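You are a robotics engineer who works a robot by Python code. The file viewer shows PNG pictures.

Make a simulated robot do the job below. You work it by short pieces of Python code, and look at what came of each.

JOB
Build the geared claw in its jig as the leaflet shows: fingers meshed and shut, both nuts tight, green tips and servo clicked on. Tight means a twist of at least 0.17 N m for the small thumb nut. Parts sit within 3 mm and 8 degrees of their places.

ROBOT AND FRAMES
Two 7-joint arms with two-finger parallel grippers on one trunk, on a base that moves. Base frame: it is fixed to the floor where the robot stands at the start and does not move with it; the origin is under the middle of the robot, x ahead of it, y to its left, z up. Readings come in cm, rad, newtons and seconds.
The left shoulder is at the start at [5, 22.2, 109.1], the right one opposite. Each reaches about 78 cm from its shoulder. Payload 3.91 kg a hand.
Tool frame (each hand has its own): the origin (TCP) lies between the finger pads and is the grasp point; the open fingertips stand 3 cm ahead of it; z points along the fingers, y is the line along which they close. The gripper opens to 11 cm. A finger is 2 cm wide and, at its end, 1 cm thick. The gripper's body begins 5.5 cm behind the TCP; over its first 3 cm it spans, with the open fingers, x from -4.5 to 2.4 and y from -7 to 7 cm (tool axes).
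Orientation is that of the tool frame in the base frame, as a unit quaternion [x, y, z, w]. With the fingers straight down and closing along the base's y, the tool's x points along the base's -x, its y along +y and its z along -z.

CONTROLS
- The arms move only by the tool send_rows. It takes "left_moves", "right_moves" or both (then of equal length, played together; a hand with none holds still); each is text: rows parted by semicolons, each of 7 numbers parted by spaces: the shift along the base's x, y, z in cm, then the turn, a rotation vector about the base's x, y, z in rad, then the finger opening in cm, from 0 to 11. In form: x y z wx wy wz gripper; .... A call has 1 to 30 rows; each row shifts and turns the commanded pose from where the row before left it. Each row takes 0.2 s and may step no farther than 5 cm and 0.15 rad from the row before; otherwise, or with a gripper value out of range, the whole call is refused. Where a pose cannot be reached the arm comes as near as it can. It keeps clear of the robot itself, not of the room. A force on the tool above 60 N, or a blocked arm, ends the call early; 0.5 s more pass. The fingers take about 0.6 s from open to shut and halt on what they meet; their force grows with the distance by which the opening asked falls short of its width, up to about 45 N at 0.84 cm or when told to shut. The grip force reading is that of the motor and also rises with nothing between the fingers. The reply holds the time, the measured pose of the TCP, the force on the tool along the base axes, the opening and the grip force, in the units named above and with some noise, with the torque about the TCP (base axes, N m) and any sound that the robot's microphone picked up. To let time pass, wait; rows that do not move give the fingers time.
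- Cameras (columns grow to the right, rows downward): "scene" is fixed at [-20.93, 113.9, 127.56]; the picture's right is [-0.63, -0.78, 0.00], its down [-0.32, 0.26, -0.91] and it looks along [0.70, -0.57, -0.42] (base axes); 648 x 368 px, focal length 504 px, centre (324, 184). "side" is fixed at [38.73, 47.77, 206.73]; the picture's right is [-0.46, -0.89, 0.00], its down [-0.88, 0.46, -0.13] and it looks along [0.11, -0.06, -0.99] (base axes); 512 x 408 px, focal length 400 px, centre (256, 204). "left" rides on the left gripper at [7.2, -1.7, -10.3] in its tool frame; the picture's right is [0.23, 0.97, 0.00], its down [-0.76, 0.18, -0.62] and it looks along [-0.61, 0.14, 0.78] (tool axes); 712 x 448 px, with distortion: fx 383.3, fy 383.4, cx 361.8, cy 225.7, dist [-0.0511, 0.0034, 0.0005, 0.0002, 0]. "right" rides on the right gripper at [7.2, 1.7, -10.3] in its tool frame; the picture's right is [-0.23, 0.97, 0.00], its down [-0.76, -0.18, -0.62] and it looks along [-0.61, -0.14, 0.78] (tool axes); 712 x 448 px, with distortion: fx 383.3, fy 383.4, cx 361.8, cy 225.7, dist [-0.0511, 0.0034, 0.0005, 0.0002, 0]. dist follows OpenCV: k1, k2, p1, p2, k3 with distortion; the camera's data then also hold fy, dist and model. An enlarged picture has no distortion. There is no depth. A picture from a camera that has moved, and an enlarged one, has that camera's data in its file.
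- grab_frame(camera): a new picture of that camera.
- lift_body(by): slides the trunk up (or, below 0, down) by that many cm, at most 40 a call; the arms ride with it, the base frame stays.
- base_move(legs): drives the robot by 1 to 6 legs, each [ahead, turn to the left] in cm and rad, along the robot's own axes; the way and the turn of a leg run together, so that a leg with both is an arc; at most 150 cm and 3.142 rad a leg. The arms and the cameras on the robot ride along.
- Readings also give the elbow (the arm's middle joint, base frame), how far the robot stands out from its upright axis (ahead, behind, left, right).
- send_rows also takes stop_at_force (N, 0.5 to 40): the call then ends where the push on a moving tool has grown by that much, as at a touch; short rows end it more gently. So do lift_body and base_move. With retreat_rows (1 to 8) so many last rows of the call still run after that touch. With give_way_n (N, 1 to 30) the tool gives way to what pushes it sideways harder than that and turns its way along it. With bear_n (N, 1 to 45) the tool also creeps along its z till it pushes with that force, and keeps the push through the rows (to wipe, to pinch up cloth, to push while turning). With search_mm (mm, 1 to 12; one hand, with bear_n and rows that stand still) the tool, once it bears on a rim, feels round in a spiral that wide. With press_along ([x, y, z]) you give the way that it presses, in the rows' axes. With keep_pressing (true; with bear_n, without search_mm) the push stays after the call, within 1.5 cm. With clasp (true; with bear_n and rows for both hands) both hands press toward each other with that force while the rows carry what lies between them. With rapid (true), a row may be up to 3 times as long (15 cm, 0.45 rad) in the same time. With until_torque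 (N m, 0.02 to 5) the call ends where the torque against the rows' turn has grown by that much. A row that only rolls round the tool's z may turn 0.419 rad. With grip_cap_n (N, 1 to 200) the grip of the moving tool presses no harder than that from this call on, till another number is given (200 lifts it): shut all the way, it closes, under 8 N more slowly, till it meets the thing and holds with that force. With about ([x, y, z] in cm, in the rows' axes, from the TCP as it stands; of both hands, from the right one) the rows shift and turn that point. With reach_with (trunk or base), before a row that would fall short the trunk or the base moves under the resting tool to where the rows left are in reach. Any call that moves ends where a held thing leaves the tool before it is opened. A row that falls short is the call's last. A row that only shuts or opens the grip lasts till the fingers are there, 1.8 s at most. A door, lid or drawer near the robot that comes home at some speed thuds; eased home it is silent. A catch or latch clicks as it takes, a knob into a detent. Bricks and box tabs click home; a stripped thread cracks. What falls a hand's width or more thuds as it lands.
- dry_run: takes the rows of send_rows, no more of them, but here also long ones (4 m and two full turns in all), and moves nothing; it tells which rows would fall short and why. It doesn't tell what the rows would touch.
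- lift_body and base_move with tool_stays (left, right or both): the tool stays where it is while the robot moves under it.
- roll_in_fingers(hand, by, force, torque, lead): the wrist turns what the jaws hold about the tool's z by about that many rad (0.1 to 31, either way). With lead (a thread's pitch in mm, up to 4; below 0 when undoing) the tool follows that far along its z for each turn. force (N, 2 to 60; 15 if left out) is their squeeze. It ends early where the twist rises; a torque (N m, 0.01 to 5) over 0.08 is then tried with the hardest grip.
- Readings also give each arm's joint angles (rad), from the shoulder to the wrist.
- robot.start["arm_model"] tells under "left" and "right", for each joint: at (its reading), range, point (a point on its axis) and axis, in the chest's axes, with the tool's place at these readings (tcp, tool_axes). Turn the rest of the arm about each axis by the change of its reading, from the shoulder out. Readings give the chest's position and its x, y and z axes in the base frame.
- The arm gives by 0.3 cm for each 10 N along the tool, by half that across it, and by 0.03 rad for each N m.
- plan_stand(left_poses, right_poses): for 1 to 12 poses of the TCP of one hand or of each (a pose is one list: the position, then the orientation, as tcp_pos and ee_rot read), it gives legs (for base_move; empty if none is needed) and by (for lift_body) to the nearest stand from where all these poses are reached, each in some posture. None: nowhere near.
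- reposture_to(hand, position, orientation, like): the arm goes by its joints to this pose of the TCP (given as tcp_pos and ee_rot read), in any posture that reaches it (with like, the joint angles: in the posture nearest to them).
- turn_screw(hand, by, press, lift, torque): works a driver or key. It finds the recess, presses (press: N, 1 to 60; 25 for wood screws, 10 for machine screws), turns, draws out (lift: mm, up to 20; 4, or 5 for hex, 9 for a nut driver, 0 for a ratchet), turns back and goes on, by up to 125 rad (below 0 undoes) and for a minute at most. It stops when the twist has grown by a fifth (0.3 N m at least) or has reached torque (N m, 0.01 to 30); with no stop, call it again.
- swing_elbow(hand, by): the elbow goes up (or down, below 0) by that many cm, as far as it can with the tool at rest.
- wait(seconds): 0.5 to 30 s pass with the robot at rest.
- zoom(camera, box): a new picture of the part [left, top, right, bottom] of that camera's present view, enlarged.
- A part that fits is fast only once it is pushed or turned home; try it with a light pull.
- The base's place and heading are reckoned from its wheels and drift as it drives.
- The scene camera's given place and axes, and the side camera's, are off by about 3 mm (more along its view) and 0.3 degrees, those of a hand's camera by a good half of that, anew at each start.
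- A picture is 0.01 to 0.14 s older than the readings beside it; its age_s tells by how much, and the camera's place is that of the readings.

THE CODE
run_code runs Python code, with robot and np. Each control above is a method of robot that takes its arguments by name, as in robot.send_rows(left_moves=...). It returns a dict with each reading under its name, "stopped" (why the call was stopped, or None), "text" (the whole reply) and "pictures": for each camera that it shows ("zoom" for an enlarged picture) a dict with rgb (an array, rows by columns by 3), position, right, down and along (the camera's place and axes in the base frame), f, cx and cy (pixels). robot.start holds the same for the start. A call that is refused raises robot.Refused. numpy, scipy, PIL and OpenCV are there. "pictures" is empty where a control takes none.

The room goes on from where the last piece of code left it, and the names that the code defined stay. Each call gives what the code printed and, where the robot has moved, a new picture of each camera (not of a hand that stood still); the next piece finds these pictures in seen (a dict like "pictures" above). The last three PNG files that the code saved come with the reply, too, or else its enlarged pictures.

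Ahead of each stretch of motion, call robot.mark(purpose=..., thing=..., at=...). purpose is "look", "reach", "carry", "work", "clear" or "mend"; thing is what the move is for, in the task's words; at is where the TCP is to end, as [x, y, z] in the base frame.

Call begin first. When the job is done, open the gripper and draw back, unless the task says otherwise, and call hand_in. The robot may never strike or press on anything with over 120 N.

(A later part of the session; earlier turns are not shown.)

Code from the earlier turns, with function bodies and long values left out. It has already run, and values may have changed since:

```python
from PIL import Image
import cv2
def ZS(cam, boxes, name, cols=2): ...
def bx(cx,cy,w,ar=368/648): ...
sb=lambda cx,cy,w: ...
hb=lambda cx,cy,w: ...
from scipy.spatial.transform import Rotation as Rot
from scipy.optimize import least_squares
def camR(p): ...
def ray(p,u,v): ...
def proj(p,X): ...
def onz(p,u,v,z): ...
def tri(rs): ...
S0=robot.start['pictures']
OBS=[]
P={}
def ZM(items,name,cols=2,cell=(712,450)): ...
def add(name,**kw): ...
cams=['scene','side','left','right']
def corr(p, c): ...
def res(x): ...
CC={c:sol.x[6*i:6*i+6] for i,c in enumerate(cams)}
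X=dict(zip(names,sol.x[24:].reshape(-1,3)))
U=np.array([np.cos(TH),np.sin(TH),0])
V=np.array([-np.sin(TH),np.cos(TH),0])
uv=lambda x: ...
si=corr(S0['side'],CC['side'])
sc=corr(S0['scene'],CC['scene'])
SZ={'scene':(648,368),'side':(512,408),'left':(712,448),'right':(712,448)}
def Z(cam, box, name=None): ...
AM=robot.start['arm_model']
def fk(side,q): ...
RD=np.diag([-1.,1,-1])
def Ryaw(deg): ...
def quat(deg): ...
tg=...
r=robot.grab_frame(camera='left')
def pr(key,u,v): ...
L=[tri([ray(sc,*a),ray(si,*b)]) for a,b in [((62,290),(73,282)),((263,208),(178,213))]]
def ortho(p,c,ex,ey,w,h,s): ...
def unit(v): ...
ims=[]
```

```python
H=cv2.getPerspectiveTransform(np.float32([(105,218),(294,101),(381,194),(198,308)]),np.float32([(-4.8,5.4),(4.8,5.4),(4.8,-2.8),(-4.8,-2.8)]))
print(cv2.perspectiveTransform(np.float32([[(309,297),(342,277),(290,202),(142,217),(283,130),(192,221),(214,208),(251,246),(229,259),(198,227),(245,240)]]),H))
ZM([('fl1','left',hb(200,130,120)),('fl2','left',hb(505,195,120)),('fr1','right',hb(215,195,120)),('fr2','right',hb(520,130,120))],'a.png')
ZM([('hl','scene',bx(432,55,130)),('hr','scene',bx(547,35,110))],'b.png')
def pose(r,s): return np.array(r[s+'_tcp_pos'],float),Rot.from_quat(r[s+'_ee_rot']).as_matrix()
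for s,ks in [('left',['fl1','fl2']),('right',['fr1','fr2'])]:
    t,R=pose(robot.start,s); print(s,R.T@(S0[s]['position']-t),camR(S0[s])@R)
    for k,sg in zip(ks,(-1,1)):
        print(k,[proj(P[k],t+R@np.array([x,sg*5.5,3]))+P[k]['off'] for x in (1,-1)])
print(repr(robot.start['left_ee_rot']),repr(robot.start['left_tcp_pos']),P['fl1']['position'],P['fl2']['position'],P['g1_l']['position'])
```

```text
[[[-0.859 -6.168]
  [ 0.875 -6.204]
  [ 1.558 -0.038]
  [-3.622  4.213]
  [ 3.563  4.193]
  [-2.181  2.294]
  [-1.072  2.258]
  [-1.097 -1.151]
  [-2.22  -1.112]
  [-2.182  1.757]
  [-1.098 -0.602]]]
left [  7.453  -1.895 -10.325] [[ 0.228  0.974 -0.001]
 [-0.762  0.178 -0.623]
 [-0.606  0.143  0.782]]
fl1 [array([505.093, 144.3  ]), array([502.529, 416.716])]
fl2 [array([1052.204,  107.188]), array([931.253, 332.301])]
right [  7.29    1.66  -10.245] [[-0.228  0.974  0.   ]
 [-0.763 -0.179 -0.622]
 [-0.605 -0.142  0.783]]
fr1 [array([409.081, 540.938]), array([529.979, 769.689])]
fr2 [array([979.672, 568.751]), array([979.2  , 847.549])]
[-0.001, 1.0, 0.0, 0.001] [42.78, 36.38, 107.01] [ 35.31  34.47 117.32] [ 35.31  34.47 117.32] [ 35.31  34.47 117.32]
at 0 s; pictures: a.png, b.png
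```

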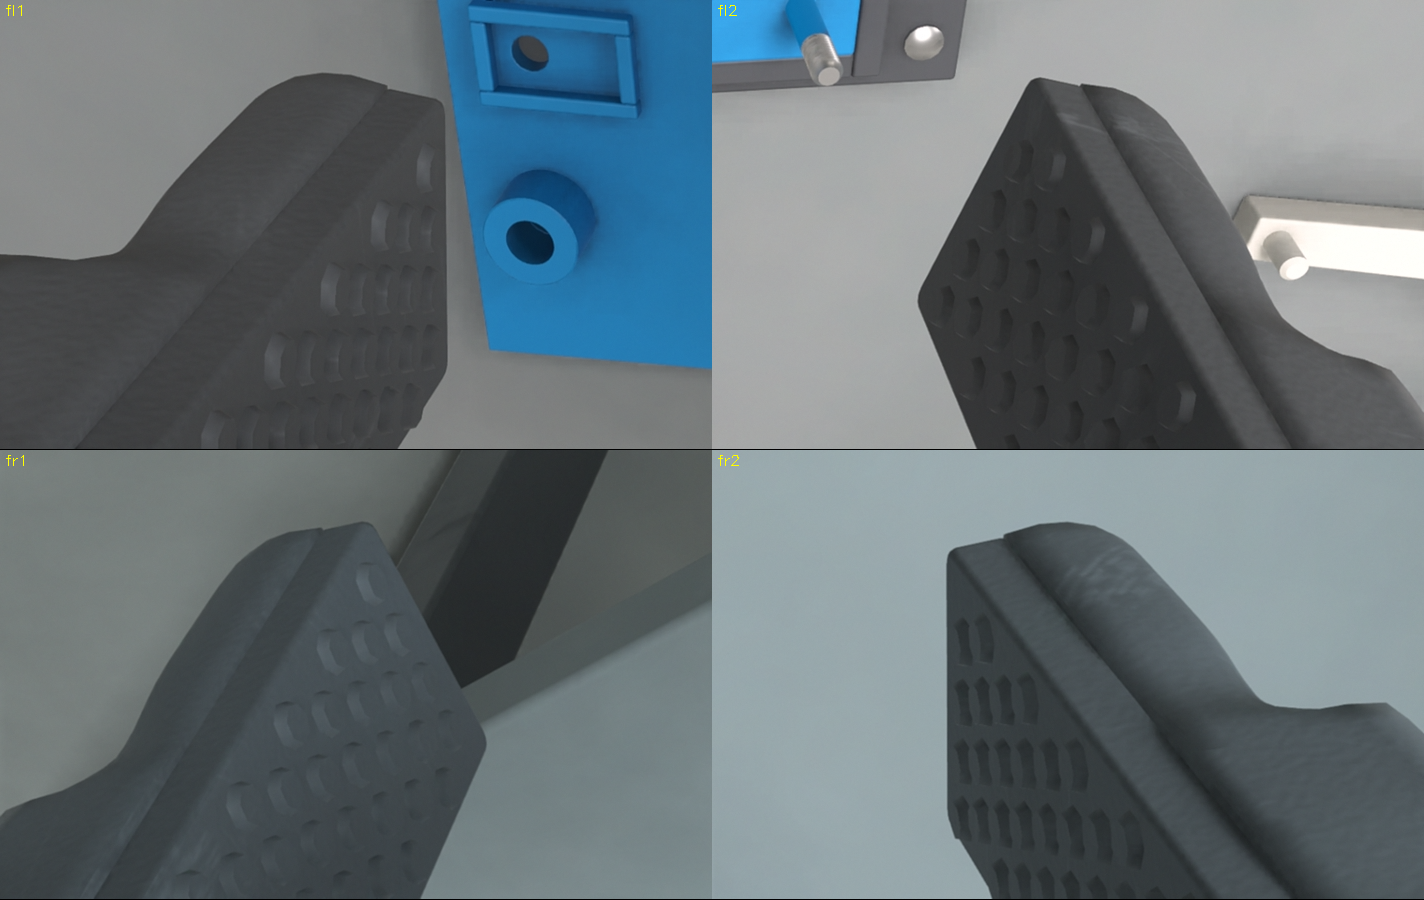

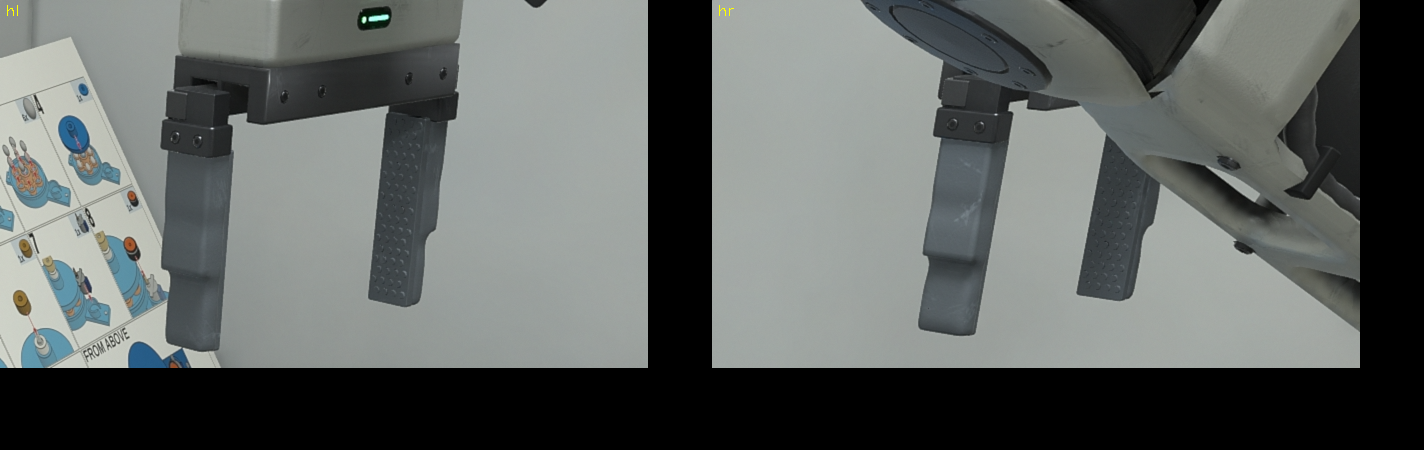

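```python
ST={'r':robot.start}
def yawof(R): return np.degrees(np.arctan2(-R[1,0]-R[0,1],-R[0,0]+R[1,1]))
wrap=lambda a:(a+180)%360-180
GR={'left':11.,'right':11.}
def show(r,sides=('left','right')):
    ST['r']=r
    print('t',r['time_s'],'stopped:',r['stopped'],'base',r['robot x, y, heading'],'chest',r['chest position'])
    for s in sides:
        t,R=pose(r,s)
        print(' ',s,t,'yaw %.2f'%yawof(R),'tilt',np.degrees(R[:2,2]).round(2),'F',r[s+'_force'],'T',r[s+'_torque'],'w',r[s+'_grip_width'],'gf',r[s+'_finger_force'],'\n     q',r[s+'_joint angles'],'el',r[s+'_elbow'])
    known=('time_s','left_','right_','trunk travel','robot x','stands out','chest ')
    for l in r['text'].split('\n'):
        if l and not l.startswith(known): print('  >>',l)
    return r
def curve(s,wps,rad=4.,start=None):
    # wps: (x,y,z,dyaw from now in deg,grip); corners rounded
    t,R=pose(ST['r'],s)
    pts=[np.r_[t if start is None else start,0,GR[s]]]+[np.array(w,float) for w in wps]; out=[pts[0]]
    for a,b,c in zip(pts,pts[1:],pts[2:]):
        la,lc=np.linalg.norm((a-b)[:3])+1e-9,np.linalg.norm((c-b)[:3])+1e-9
        p=b+(a-b)*min(.5,rad/la); q=b+(c-b)*min(.5,rad/lc)
        out+=[(1-k)**2*p+2*k*(1-k)*b+k*k*q for k in np.linspace(0,1,12)]
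    out=np.array(out+[pts[-1]]); return out
def cost(c,v):
    d=np.diff(c,axis=0); return np.r_[0,np.cumsum(np.maximum.reduce([np.linalg.norm(d[:,:3],axis=1)/v,np.abs(np.radians(d[:,3]))/0.143,np.abs(d[:,4])/3.5,np.full(len(d),1e-6)]))]
def ease(n):
    w=np.ones(n)
    if n>=6: w[0]=w[-1]=.3; w[1]=w[-2]=.7
    elif n>=3: w[0]=w[-1]=.5
    return np.r_[0,np.cumsum(w)]/w.sum()
def mkrows(plan,v=4.,rad=4.,level=True):
    cs={s:curve(s,w,rad) for s,w in plan.items()}; ks={s:cost(c,v) for s,c in cs.items()}
    L=max(k[-1] for k in ks.values()); n=1
    while np.diff(ease(n)).max()*L>1.0001: n+=1
    out={}
    for s,c in cs.items():
        e=ease(n); pts=np.stack([np.interp(e*ks[s][-1],ks[s],c[:,j]) for j in range(5)],1); d=np.diff(pts,axis=0)
        z=pose(ST['r'],s)[1][:,2]; tl=np.cross(z,[0,0,-1.])
        if not level or np.linalg.norm(tl)<0.004: tl=tl*0
        rows=[]
        for i in range(n):
            w=np.array([0,0,np.radians(d[i,3])])+(tl if i==0 else 0)
            rows.append([*d[i,:3],*w,pts[i+1,4]])
        out[s]=rows
    return out
txt=lambda rows:'; '.join(' '.join('%.4f'%x for x in r) for r in rows)
def send(rows,quiet=False,**kw):
    n=len(next(iter(rows.values())))
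    for i in range(0,n,30):
        r=robot.send_rows(**{s+'_moves':txt(x[i:i+30]) for s,x in rows.items()},**kw)
        for s,x in rows.items(): GR[s]=x[i:i+30][-1][6]
        if r['stopped']: break
    ST['r']=r
    return r if quiet else show(r,tuple(rows))
def dry(rows): print(len(next(iter(rows.values()))),'rows:',robot.dry_run(**{s+'_moves':txt(x[:30]) for s,x in rows.items()})['text'])
def dy(s,yaw,near=0): return near+wrap(yaw-yawof(pose(ST['r'],s)[1])-near)
rows=mkrows({'left':[(39,21,102,-103.5,4)],'right':[(40,-23,100,-16,4)]})
dry(rows)
```

```text
15 rows: every row is in reach
at 0 s; pictures: scene, side
```

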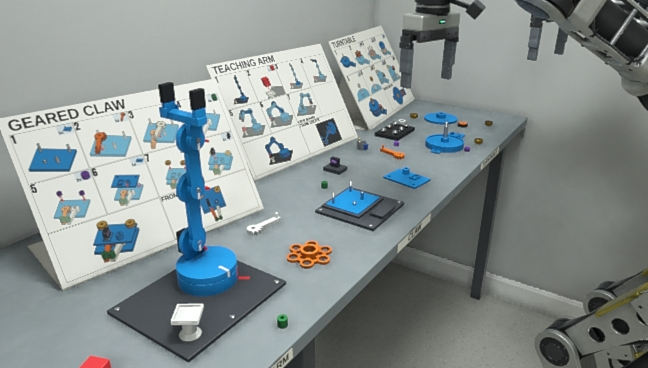

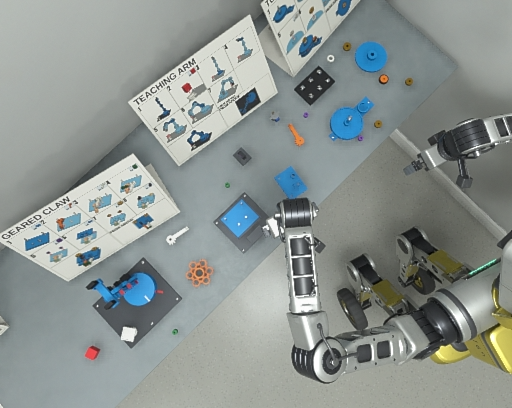

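```python
FT=[('left',P['fl1'],(445,100),1,-1,11.0),('left',P['fl1'],(448,374),-1,-1,11.0),('left',P['fl2'],(1034-712,76),1,1,11.0),('left',P['fl2'],(917-712,299),-1,1,11.0),
('right',P['fr1'],(371,521-450),1,-1,11.0),('right',P['fr1'],(488,744-450),-1,-1,11.0),('right',P['fr2'],(947-712,549-450),1,1,11.0),('right',P['fr2'],(947-712,822-450),-1,1,11.0)]
robot.mark(purpose='reach',thing='orange finger',at=[68.9,16.7,79.3])
r=send(rows)
print(r['stands out'])
```

```text
t 3.8 stopped: None base [0.17, -0.02, -0.002] chest [0.03, -0.07, 109.13]
  left [ 39.01  20.92 101.95] yaw -103.49 tilt [-0.23  0.11] F [-0.4, -0.1, 0.5] T [-0.03, 0.01, 0.01] w 3.91 gf 0.0 
     q [-0.763, 2.32, 0.976, 1.953, 2.073, -1.438, -0.873] el [20.52, 43.19, 123.76]
  right [ 39.97 -23.12  99.81] yaw -16.21 tilt [-0.26 -0.19] F [-0.2, -0.7, 0.7] T [0.03, -0.05, -0.01] w 3.91 gf 0.1 
     q [1.777, 0.969, -1.487, 1.941, -1.365, 1.768, -1.862] el [22.85, -45.92, 113.03]
  >> left joints allow a turn about the tool's z of: [2.094, -4.014]
  >> right joints allow a turn about the tool's z of: [4.887, -1.047]
[45.1, 29.3, 50.0, 52.0]
at 4 s; pictures: scene, right, left, side
```

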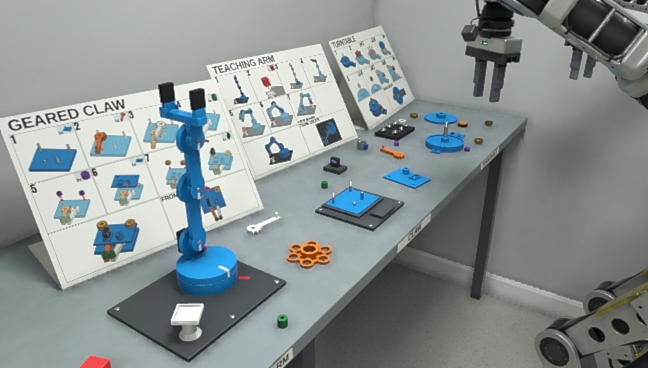

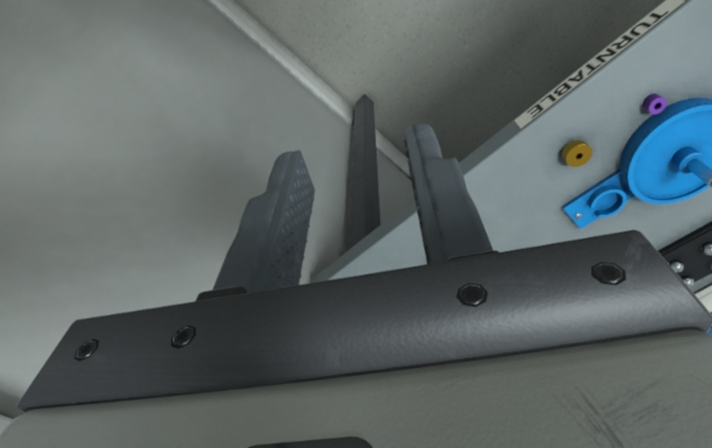

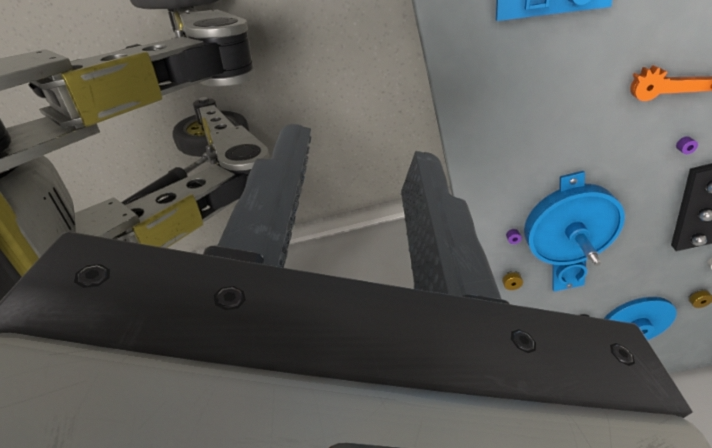

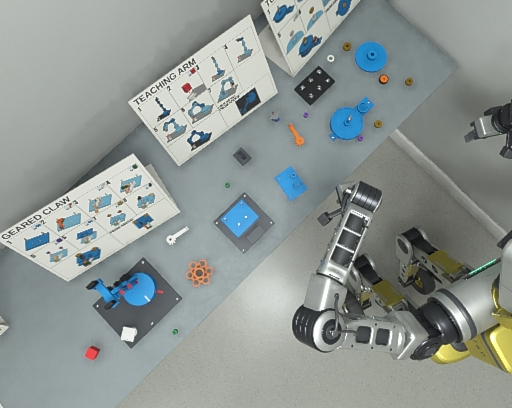

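```python
from scipy.ndimage import map_coordinates, gaussian_filter
EX=np.array([1.,0,0]);EY=np.array([0,-1.,0])
def zoom_at(cam,Xw,size,full=None,minw=None):
    p0=full or robot.grab_frame(camera=cam)['pictures'][cam]
    q=fix(dict(p0,cam=cam,pre=PRE)); c=proj(q,Xw); W,H=SZ[cam]
    dep=(np.asarray(Xw)-q['position'])@q['along']
    if dep<1 or not(0<c[0]<W and 0<c[1]<H): return None
    w=min(max(size*p0['f']/dep*W/H,minw or W/6),W)
    p=Z(cam,bx(c[0],c[1],w,H/W)); p['cam']=cam; p['pre']=PRE; p['view']=(cam,ST['r']['time_s'] if cam in GR else 0); return p
PRE=True; DR=np.zeros(3)
def fix(p,C=None,D=None):
    q=corr(p,(C or CC)[p['cam']]); D=DR if D is None else D
    if p['cam'] in('scene','side') or p.get('pre',True):
        R=Rot.from_euler('z',D[2]).as_matrix(); c0=np.array([22.,24,0])
        q['position']=R@(q['position']-c0)+c0+[D[0],D[1],0]
        for k in('right','down','along'): q[k]=R@q[k]
    return q
def circ(p,c,r,search=0.4,s=150,arc=None,band=0.05,fixr=False):
    q=fix(p); w=2*(r+search+0.25); n=int(w*s); w=n/s
    im=ortho(q,c,EX,EY,w+1e-6,w+1e-6,s); f=gaussian_filter(np.sqrt(im.astype(float)+5),(1.5,1.5,0))
    gy,gx=np.gradient(f,axis=(0,1))
    a=np.radians(np.arange(0,360,4) if arc is None else np.arange(arc[0],arc[1],3)); ca,sa=np.cos(a),-np.sin(a)
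    m=int(search*s); acc=np.zeros((2*m+1,2*m+1))
    for x,y in zip(ca,sa):
        i,j=int(round(n/2-.5+y*r*s)),int(round(n/2-.5+x*r*s))
        acc+=np.sqrt(np.linalg.norm(gx[i-m:i+m+1,j-m:j+m+1]*x+gy[i-m:i+m+1,j-m:j+m+1]*y,axis=2))
    i,j=np.unravel_index(acc.argmax(),acc.shape); par=np.array([n/2-.5+j-m,n/2-.5+i-m,r*s])
    for b in(band,band*.6):
        rr=par[2]+np.arange(-b*s,b*s,.25); yy=par[1]+sa[:,None]*rr; xx=par[0]+ca[:,None]*rr
        g=np.sqrt(sum((map_coordinates(gx[...,k],[yy,xx],order=1)*ca[:,None]+map_coordinates(gy[...,k],[yy,xx],order=1)*sa[:,None])**2 for k in range(3)))
        k=g.argmax(1); ok=(k>0)&(k<len(rr)-1); I=np.arange(len(a)); ex,ey=xx[I,k][ok],yy[I,k][ok]
        so=least_squares(lambda z:np.r_[np.hypot(ex-z[0],ey-z[1])-z[2],np.full(40 if fixr else 1,(z[2]-r*s)*(10 if fixr else .01))],par,loss='cauchy',f_scale=1.); par=so.x
    cw=np.asarray(c)+((par[0]+.5)/s-w/2)*EX+((par[1]+.5)/s-w/2)*EY
    vis=im.copy()
    for x,y in zip(ex,ey): cv2.circle(vis,(int(round(x)),int(round(y))),max(1,n//300),(255,0,0),-1)
    return dict(c=cw,r=par[2]/s,px=proj(q,cw),good=float(np.sum(np.abs(so.fun[:len(ex)])<1.5)/len(a)),vis=vis,p=p)
def sheet(items,name,cols=5,sz=280):
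    ims=[]
    for lab,im in items:
        im=cv2.resize(im,(sz,sz),interpolation=cv2.INTER_AREA); cv2.putText(im,lab,(4,14),0,0.45,(255,255,0),1); ims.append(im)
    cols=min(cols,len(ims))
    while len(ims)%cols: ims.append(np.zeros_like(ims[0]))
    Image.fromarray(np.vstack([np.hstack(ims[i:i+cols]) for i in range(0,len(ims),cols)])).save(name)
RAD=dict(n1=.31,n2=.31,sp1=.33,sp2=.33,orHole=.31,whHole=.425,g1=.31,g2=.31,cvHL=.35,cvHR=.35,cvSH=.35,cvBoss=.44,pinS=.28,pinT=.28,studL=.2,studR=.2,orPeg=.2,whPeg=.2)
def look(cam,nms,name='a.png',search=.4,vis=None):
    full=robot.grab_frame(camera=cam)['pictures'][cam]; out={}
    for n in nms:
        p=zoom_at(cam,X[n],2*(RAD[n]+search+.4),full)
        if p is None: print(n,'not in view'); continue
        try: out[n]=m=circ(p,X[n],RAD[n],search)
        except Exception as e: print(n,'failed',e); continue
        print(cam,n,m['c'],'d',(m['c']-X[n])[:2],'r %.3f good %.2f'%(m['r'],m['good']))
    it=[(cam+' '+n,m['vis']) for n,m in out.items()]
    if vis is not None: vis+=it
    elif it: sheet(it,name)
    return out
def keep(out,nms=None):
    for n in nms or out: OBS.append((n,out[n]['p']['cam'],out[n]['p'],*out[n]['px']))
for o in OBS:
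    o[2]['cam']=o[1]; o[2]['pre']=True; o[2]['view']=(o[1],0)
vis=[]
m1=look('left',['orHole','sp2','sp1','n1'],vis=vis); m2=look('right',['n1','sp1'],vis=vis)
m3=look('side',['orHole','sp2','sp1','n1','n2','g1','g2','whHole','cvHL','cvHR','cvSH','cvBoss','pinS','pinT'],vis=vis)
sheet(vis,'a.png')
ZM([('fl3','left',hb(355,165,190)),('fr3','right',hb(355,165,190)),('hl','scene',bx(488,75,108)),('hr','scene',bx(582,58,108))],'b.png')
R1=r
```

```text
left orHole [65.67  16.463 76.996] d [-0.261 -0.029] r 0.309 good 1.00
left sp2 [72.758 10.377 77.08 ] d [-0.263 -0.03 ] r 0.339 good 1.00
left sp1 [57.125 -1.989 77.088] d [-0.225  0.022] r 0.336 good 1.00
left n1 [58.692 -9.535 77.39 ] d [-0.227  0.03 ] r 0.324 good 1.00
right n1 [58.951 -9.445 77.39 ] d [0.031 0.121] r 0.327 good 1.00
right sp1 [57.375 -1.883 77.088] d [0.024 0.129] r 0.336 good 1.00
side orHole [65.942 16.491 76.996] d [ 0.01  -0.001] r 0.298 good 0.90
side sp2 [73.045 10.388 77.08 ] d [ 0.025 -0.02 ] r 0.325 good 0.90
side sp1 [57.352 -2.003 77.088] d [0.001 0.009] r 0.328 good 0.83
side n1 [58.927 -9.564 77.39 ] d [0.008 0.002] r 0.316 good 0.80
side n2 [ 67.076 -26.396  77.386] d [ 0.017 -0.014] r 0.316 good 0.86
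side g1 [63.817 44.868 77.507] d [-0.013  0.009] r 0.308 good 0.96
side g2 [29.684 80.718 77.511] d [-0.009 -0.006] r 0.305 good 0.83
side whHole [56.421 69.305 77.017] d [-0.003 -0.007] r 0.417 good 0.90
side cvHL [50.864 27.734 76.459] d [-0.012 -0.   ] r 0.352 good 0.86
side cvHR [57.995 28.685 76.456] d [-0.008  0.003] r 0.356 good 0.94
side cvSH [53.402 23.841 76.452] d [0.005 0.007] r 0.338 good 0.78
side cvBoss [56.568 24.267 77.891] d [-0.009  0.006] r 0.434 good 0.93
side pinS [50.397 47.394 78.211] d [0.01  0.007] r 0.318 good 0.89
side pinT [51.324 44.337 79.411] d [0.009 0.009] r 0.315 good 0.86
at 4 s; pictures: a.png, b.png
```

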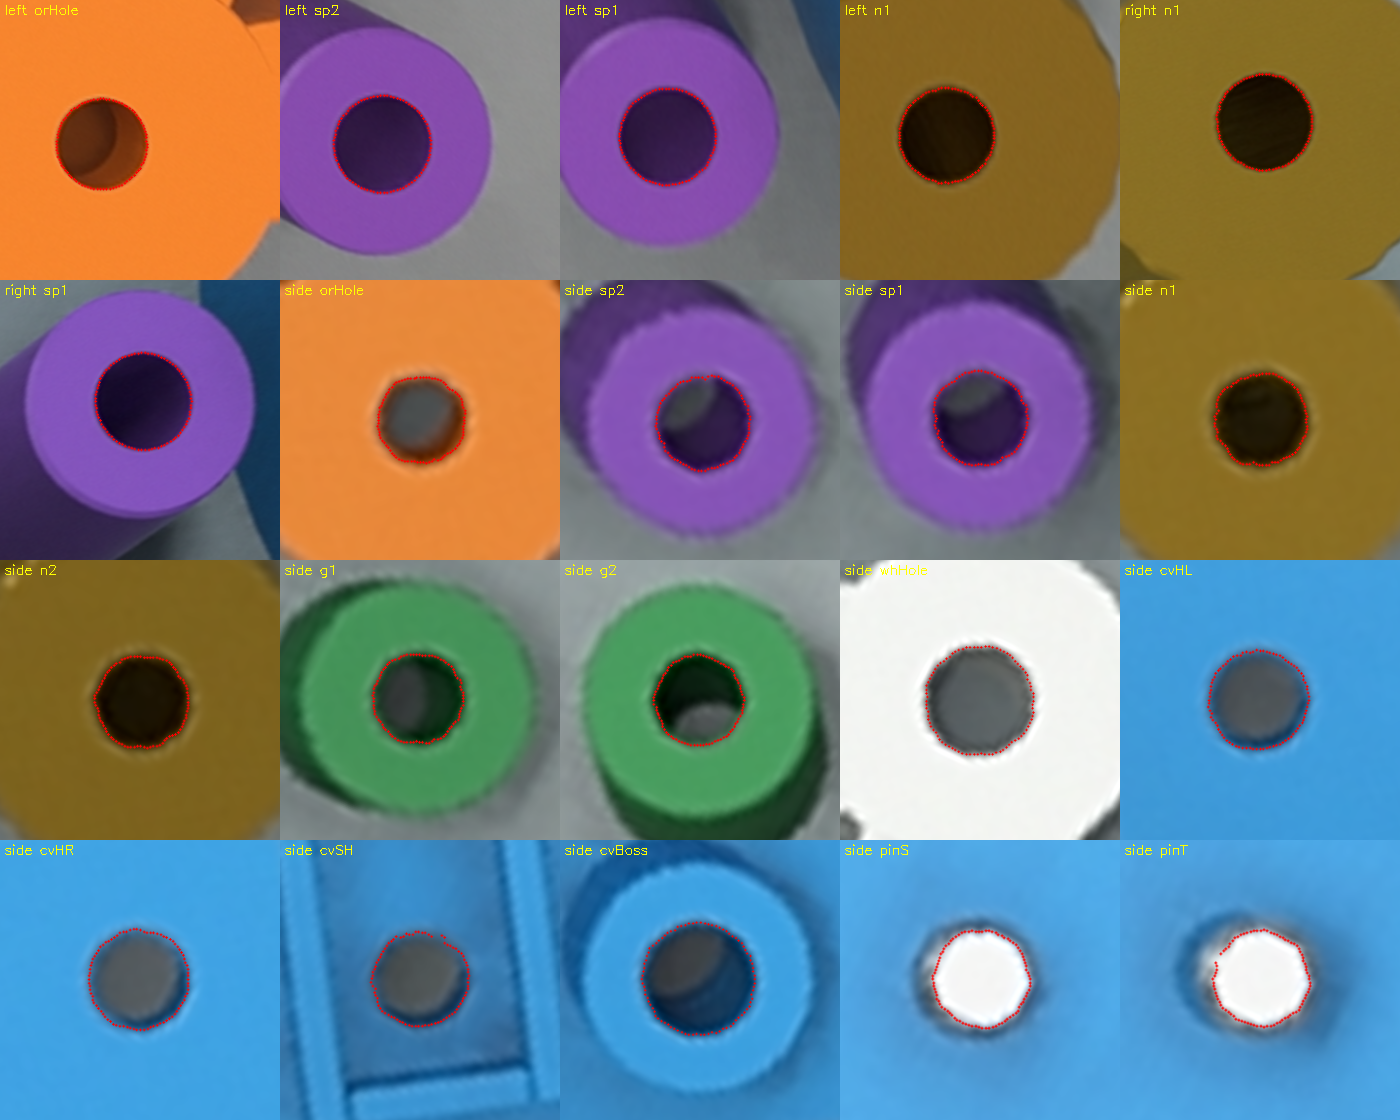

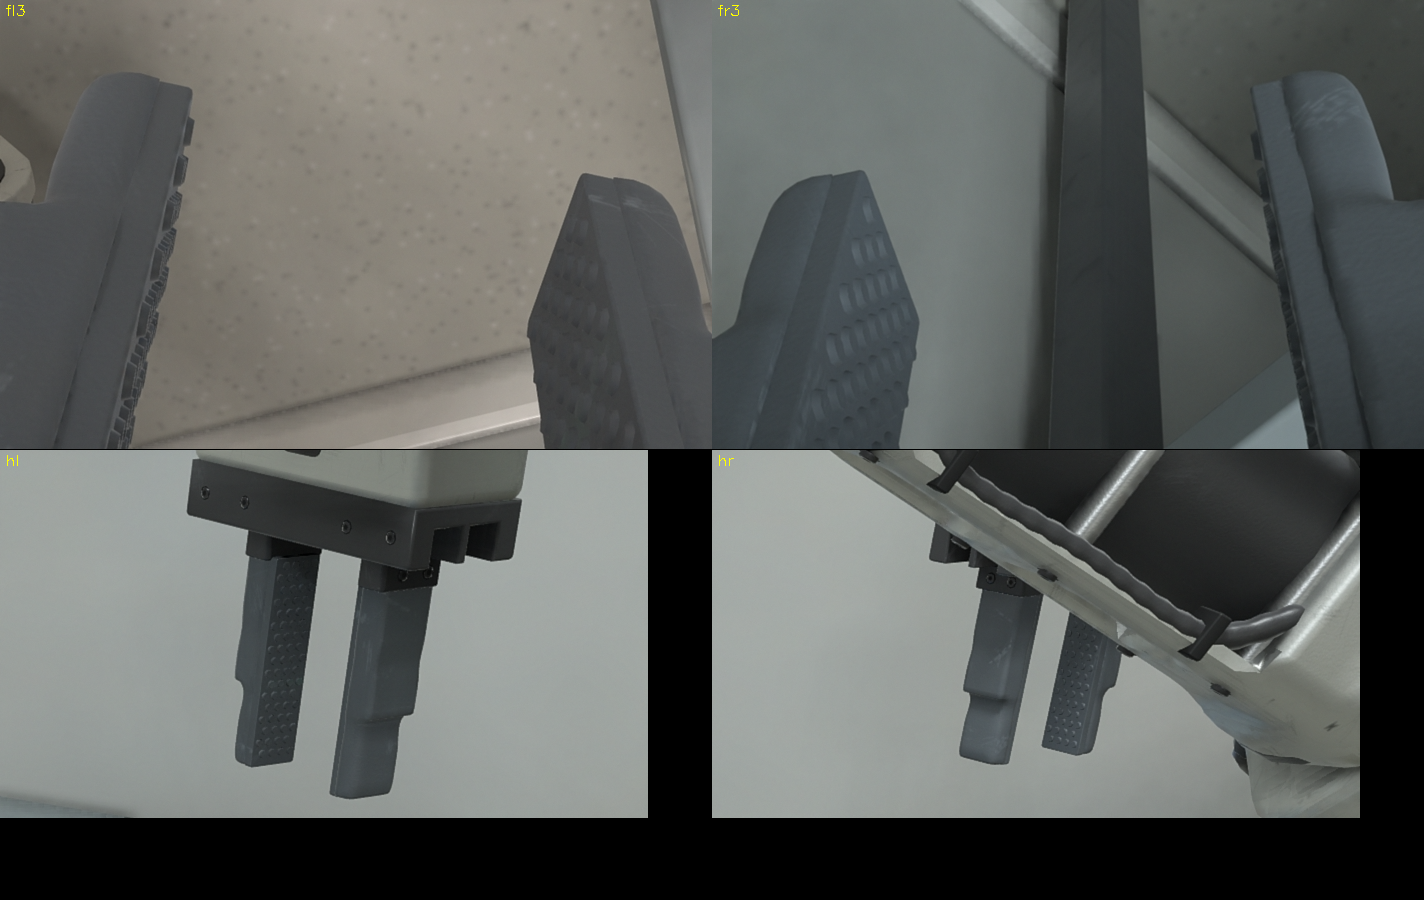

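```python
keep(m1);keep(m2);keep(m3)
FT+=[('left',P['fl3'],(193,87),1,-1,3.91),('left',P['fl3'],(582,172),1,1,3.91),('left',P['fl3'],(527,326),-1,1,3.91),
('right',P['fr3'],(864-712,169),1,-1,3.91),('right',P['fr3'],(920-712,322),-1,-1,3.91),('right',P['fr3'],(1252-712,85),1,1,3.91)]
h0l=Z('scene',bx(432,55,130));h0r=Z('scene',bx(547,35,110))
FS=[(pose(R1,'left'),P['hl'],(252,767-450),1,1,3.91),(pose(R1,'left'),P['hl'],(293,762-450),-1,1,3.91),(pose(R1,'left'),P['hl'],(330,795-450),1,-1,3.91),
(pose(R1,'right'),P['hr'],(1042-712,746-450),-1,-1,3.91),(pose(robot.start,'left'),h0l,(368,299),-1,-1,11.),(pose(robot.start,'right'),h0r,(1076-712,295),-1,-1,11.)]
HE={}
for s,k in [('left','fl3'),('right','fr3')]:
    L=[]
    for rr,p in [(robot.start,S0[s]),(R1,P[k])]:
        t,R=pose(rr,s); L.append((R.T@(p['position']-t),camR(p)@R)); print(s,L[-1][0])
    u_,_,v_=np.linalg.svd(np.mean([l[1] for l in L],0)); HE[s]=(np.mean([l[0] for l in L],0),u_@v_)
def intool(p,s):
    q=dict(p); q['position']=HE[s][0]; q['right'],q['down'],q['along']=HE[s][1]; return q
GROUPS=[['g1','g2'],['n1','n2'],['sp1','sp2'],['orHole','whHole'],['orPeg','whPeg'],['pBL','pBR','pFL','pFR'],['jBL','jBR','jFL','jFR'],['cvHL','cvHR','cvBL','cvBR','cvFL','cvFR','cvSH'],['ttS1','ttS2'],['studL','studR']]
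VW={}; FG=np.array([1.,.05,3.])
def lite(p): return {k:v for k,v in p.items() if k!='rgb'}
def BA(verbose=True):
    global CC,DR,FG
    names=sorted({o[0] for o in OBS}); views=sorted({o[2]['view'] for o in OBS if o[1] in GR})
    ni={n:i for i,n in enumerate(names)}; vi={v:i for i,v in enumerate(views)}
    I=np.array([ni[o[0]] for o in OBS]); Ci=np.array([cams.index(o[1]) for o in OBS]); Vi=np.array([vi.get(o[2]['view'],len(views)) for o in OBS])
    R0=np.array([camR(o[2]) for o in OBS]); P0=np.array([o[2]['position'] for o in OBS])
    nrm=np.array([[(o[3]-o[2]['cx'])/o[2]['f'],(o[4]-o[2]['cy'])/o[2]['f']] for o in OBS]); pre=np.array([o[1] not in GR or o[2]['pre'] for o in OBS])
    sig=np.array([.012 if o[1] in GR else .022 for o in OBS])
    def un(x): return x[:24].reshape(4,6),x[24:27],x[27:30],x[30:30+6*len(views)].reshape(-1,6),x[30+6*len(views):].reshape(-1,3)
    def res(x):
        C,D,G,W,Y=un(x); Yo=Y[I]; c0=np.array([22.,24,0])
        Yp=(Yo-c0-[D[0],D[1],0])@Rot.from_euler('z',D[2]).as_matrix()+c0; Yo=np.where(pre[:,None],Yp,Yo)
        c=C[Ci]+np.vstack([W,np.zeros(6)])[Vi]
        a=Rot.from_rotvec(c[:,3:]).inv().apply(np.einsum('nij,nj->ni',R0,Yo-P0)-c[:,:3])
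        r=list(((a[:,:2]-nrm*a[:,2:])/sig[:,None]).ravel())
        for i,cn in enumerate(cams):
            s=1 if cn in('scene','side') else .6
            r+=list(C[i,:3]/(np.array([.3,.3,.5])*s))+list(C[i,3:]/(0.0052*s))
        r+=list((W/[.025,.025,.025,.001,.001,.001]).ravel())+list(D/[5,5,.2])+list((G-[1,.05,3])/[.05,.05,.04])
        for g in GROUPS:
            z=np.array([Y[ni[n],2] for n in g]); r+=list((z-z.mean())/0.01)
        for s,p,px,sx,sy,w in FT:
            r+=list((proj(corr(intool(p,s),C[cams.index(s)]),[sx*G[0],sy*(w/2+G[1]),G[2]])-px)*14/p['f']/.02)
        for (t,R),p,px,sx,sy,w in FS:
            r+=list((proj(corr(p,C[0]),t+R@[sx*G[0],sy*(w/2+G[1]),G[2]])-px)*110/p['f']/.05)
        return np.array(r)
    x0=np.r_[np.concatenate([CC[c] for c in cams]),DR,FG,np.concatenate([VW.get(v,np.zeros(6)) for v in views]),np.concatenate([X[n] for n in names])]
    so=least_squares(res,x0,loss='soft_l1',f_scale=2.,x_scale='jac'); C,DR,FG,W,Y=un(so.x)
    CC=dict(zip(cams,C)); X.update(zip(names,Y)); VW.update(zip(views,W))
    e=np.abs(so.fun[:2*len(OBS)]).reshape(-1,2).max(1)
    print('rms',np.sqrt(np.mean(so.fun**2)),'worst',[(OBS[i][0],OBS[i][2]['view'],round(e[i],1)) for i in np.argsort(-e)[:4]],'DR',DR[:2],np.degrees(DR[2]),'FG',FG)
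    if verbose:
        for c in cams: print(c,CC[c][:3],np.degrees(CC[c][3:]))
        for v in views: print(v,VW[v][:3],np.degrees(VW[v][3:]))
        print('tips',so.fun[-2*(len(FT)+len(FS)):].round(1))
BA()
for n in ['orHole','whHole','pinS','pinT','studL','studR','jFLb','pFL']: print(n,X[n])
a=np.arctan2(24.0,21.85)
robot.mark(purpose='reach',thing='orange finger',at=[68.9,16.7,79.3])
r=show(robot.base_move(legs=[[0,float(a+0.002)],[float(np.hypot(24,21.85)),0],[0,float(np.radians(20)-a)]])); PRE=False
```

```text
left [  7.453  -1.895 -10.325]
left [  7.118  -1.749 -10.196]
right [  7.29    1.66  -10.245]
right [  7.318   1.824 -10.464]
rms 0.8637489475324377 worst [('cvBL', ('left', 0), np.float64(6.7)), ('ttS2', ('side', 0), np.float64(4.3)), ('rest1', ('side', 0), np.float64(3.3)), ('cvBL', ('right', 0), np.float64(2.9))] DR [-0.003 -0.003] 0.000507152357162019 FG [0.977 0.079 3.009]
scene [ 0.267  0.093 -0.48 ] [-0.22  -0.269 -0.218]
side [ 0.385  0.03  -0.21 ] [ 0.22  -0.059 -0.022]
left [0.218 0.122 0.011] [-0.005 -0.011 -0.075]
right [ 0.132  0.118 -0.033] [-0.027  0.136 -0.177]
('left', 0) [-0.03   0.014  0.124] [-0.065 -0.087 -0.002]
('left', 3.8) [-0.006 -0.017 -0.034] [ 0.07   0.023 -0.029]
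('right', 0) [ 0.01   0.001 -0.028] [ 0.011  0.047 -0.037]
('right', 3.8) [-0.004  0.003  0.006] [-0.018 -0.031  0.004]
tips [-0.3 -0.2 -0.5 -0.5  0.4  0.1 -0.   0.5  0.1 -0.6  0.8 -0.5 -0.2  0.4  0.  -0.1  0.3  0.3  0.8  0.1  0.8 -0.   0.1 -0.1  0.  -0.  -0.8  0.7 -0.8  0.2  0.2
 -0.5 -0.4 -0.3 -0.1  1.9 -1.1 -0.6 -0.5 -0.5]
orHole [66.061 16.692 76.967]
whHole [56.359 69.58  76.973]
pinS [50.38  47.592 78.171]
pinT [51.324 44.532 79.384]
studL [53.828 50.726 80.288]
studR [55.945 43.859 80.291]
jFLb [41.328 50.621 76.062]
pFL [46.812 49.796 77.535]
t 9.6 stopped: None base [21.3, 23.96, 0.35] chest [21.47, 23.6, 108.84]
  left [ 51.1   56.59 101.92] yaw -83.68 tilt [-0.09  0.08] F [0.6, -0.3, 0.3] T [0.02, 0.0, 0.01] w 3.91 gf 0.1 
     q [-0.757, 2.32, 0.976, 1.951, 2.077, -1.443, -0.874] el [26.18, 71.03, 123.43]
  right [66.8  15.42 99.92] yaw 3.90 tilt [ 0.   -0.11] F [0.1, -0.4, 0.9] T [-0.01, 0.01, 0.01] w 3.91 gf 0.0 
     q [1.815, 0.972, -1.531, 1.943, -1.353, 1.747, -1.871] el [58.51, -11.6, 113.62]
at 10 s; pictures: scene, right, left, side, 119_zoom.png, 120_zoom.png
```

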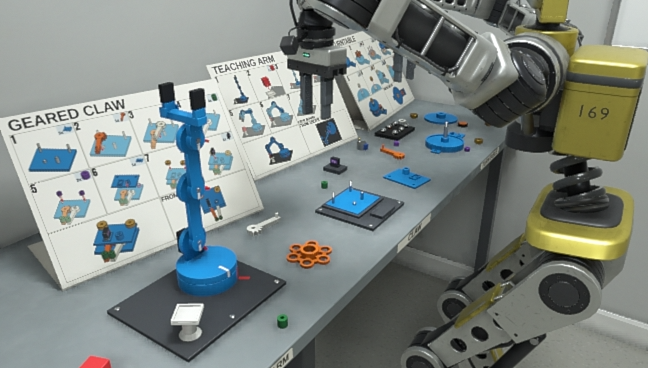

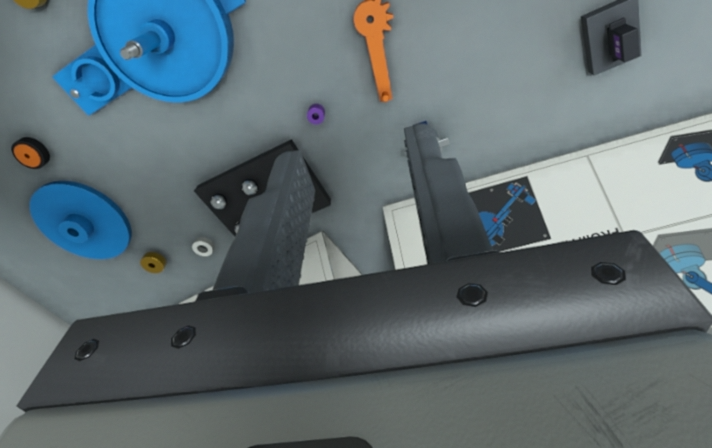

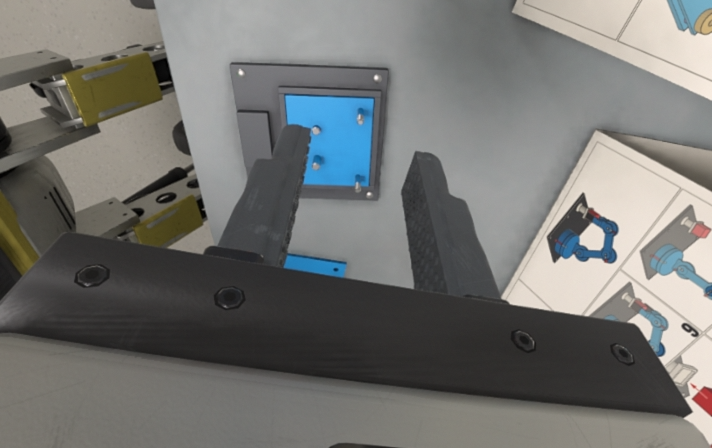

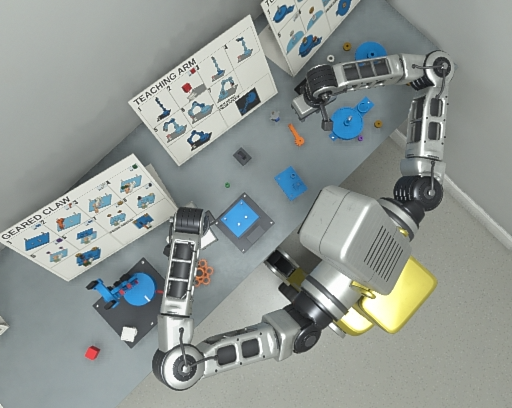

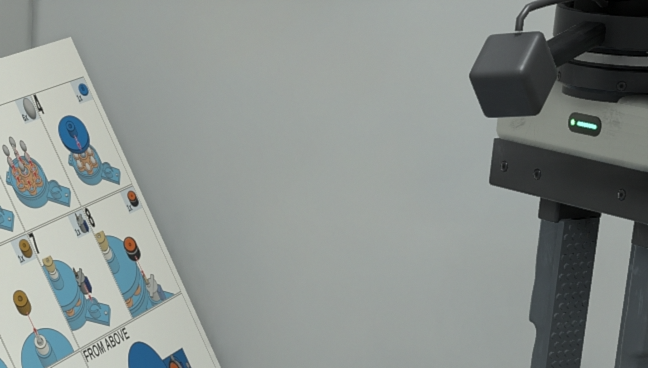

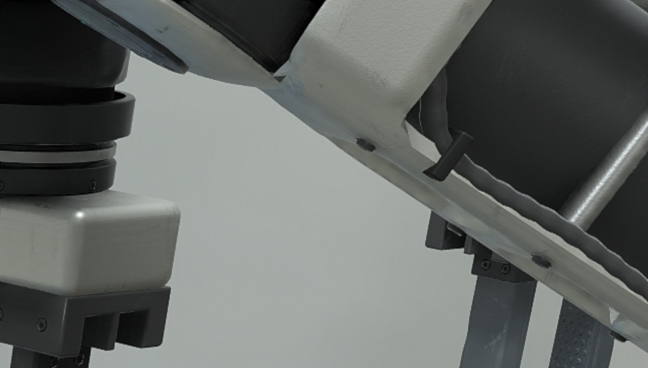

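```python
R2=r; RS={0:robot.start,R1['time_s']:R1,R2['time_s']:R2}
for s,k in [('left','fl3'),('right','fr3')]:
    for rr,p in [(robot.start,S0[s]),(R1,P[k]),(R2,seen[s]),(R2,robot.grab_frame(camera=s)['pictures'][s])]:
        t,R=pose(rr,s); tf,Rf,_=fk(s,rr[s+'_joint angles']); A=np.array(rr['chest axes']).T
        print(s,R.T@(p['position']-t),np.degrees(Rot.from_matrix((camR(p)@R).T@HE[s][1]).as_rotvec()),'fk',A@tf+rr['chest position']-t,np.degrees(Rot.from_matrix(A@Rf@R.T).as_rotvec()))
print(R1['pictures'].keys(), R2['chest axes'])
if 'left' in R1['pictures']: print(R1['pictures']['left']['position'],P['fl3']['position'])
RAD.update(pinS=.3,pinT=.3)
vis=[]
m1=look('left',['pinS','pinT','studL','studR'],vis=vis,search=1.2); m2=look('right',['orHole','sp2','orPeg'],vis=vis,search=1.2)
sheet(vis,'a.png',4)
ZM([('jl','left',hb(315,130,230)),('svr','right',hb(612,45,130))],'b.png')
```

```text
left [  7.453  -1.895 -10.325] [ 0.002  0.005 -0.016] fk [ 0.037 -0.097  0.003] [ 0.032  0.048 -0.052]
left [  7.118  -1.749 -10.196] [-0.002 -0.005  0.016] fk [ 0.072 -0.053 -0.031] [ 0.027 -0.05  -0.034]
left [  7.059  -1.748 -10.327] [ 0.162  0.128 -0.14 ] fk [-0.022 -0.014 -0.06 ] [0.051 0.115 0.045]
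left [  7.059  -1.748 -10.327] [ 0.162  0.128 -0.14 ] fk [-0.022 -0.014 -0.06 ] [0.051 0.115 0.045]
right [  7.29    1.66  -10.245] [0.006 0.053 0.016] fk [ 0.006 -0.075 -0.037] [-0.024  0.192 -0.042]
right [  7.318   1.824 -10.464] [-0.006 -0.053 -0.016] fk [ 0.002 -0.026  0.179] [ 0.037 -0.015  0.027]
right [  7.036   1.752 -10.353] [-0.006 -0.044 -0.021] fk [ 0.076 -0.019 -0.152] [-0.061 -0.002 -0.002]
right [  7.036   1.752 -10.353] [-0.006 -0.044 -0.021] fk [ 0.076 -0.019 -0.152] [-0.061 -0.002 -0.002]
dict_keys([]) [[0.9408, 0.339, 0.0], [-0.339, 0.9408, -0.0001], [-0.0001, 0.0001, 1.0]]
left pinS [49.838 47.242 78.171] d [-0.542 -0.35 ] r 0.303 good 1.00
left pinT [50.786 44.199 79.384] d [-0.538 -0.333] r 0.301 good 1.00
left studL [53.249 50.397 80.288] d [-0.579 -0.329] r 0.202 good 1.00
left studR [56.68  43.469 80.291] d [ 0.735 -0.39 ] r 0.321 good 0.47
right orHole [65.615 16.507 76.967] d [-0.446 -0.185] r 0.311 good 1.00
right sp2 [72.766 10.437 77.062] d [-0.419 -0.186] r 0.341 good 1.00
right orPeg [71.808 16.932 78.057] d [-0.406 -0.218] r 0.203 good 0.90
at 10 s; pictures: a.png, b.png
```

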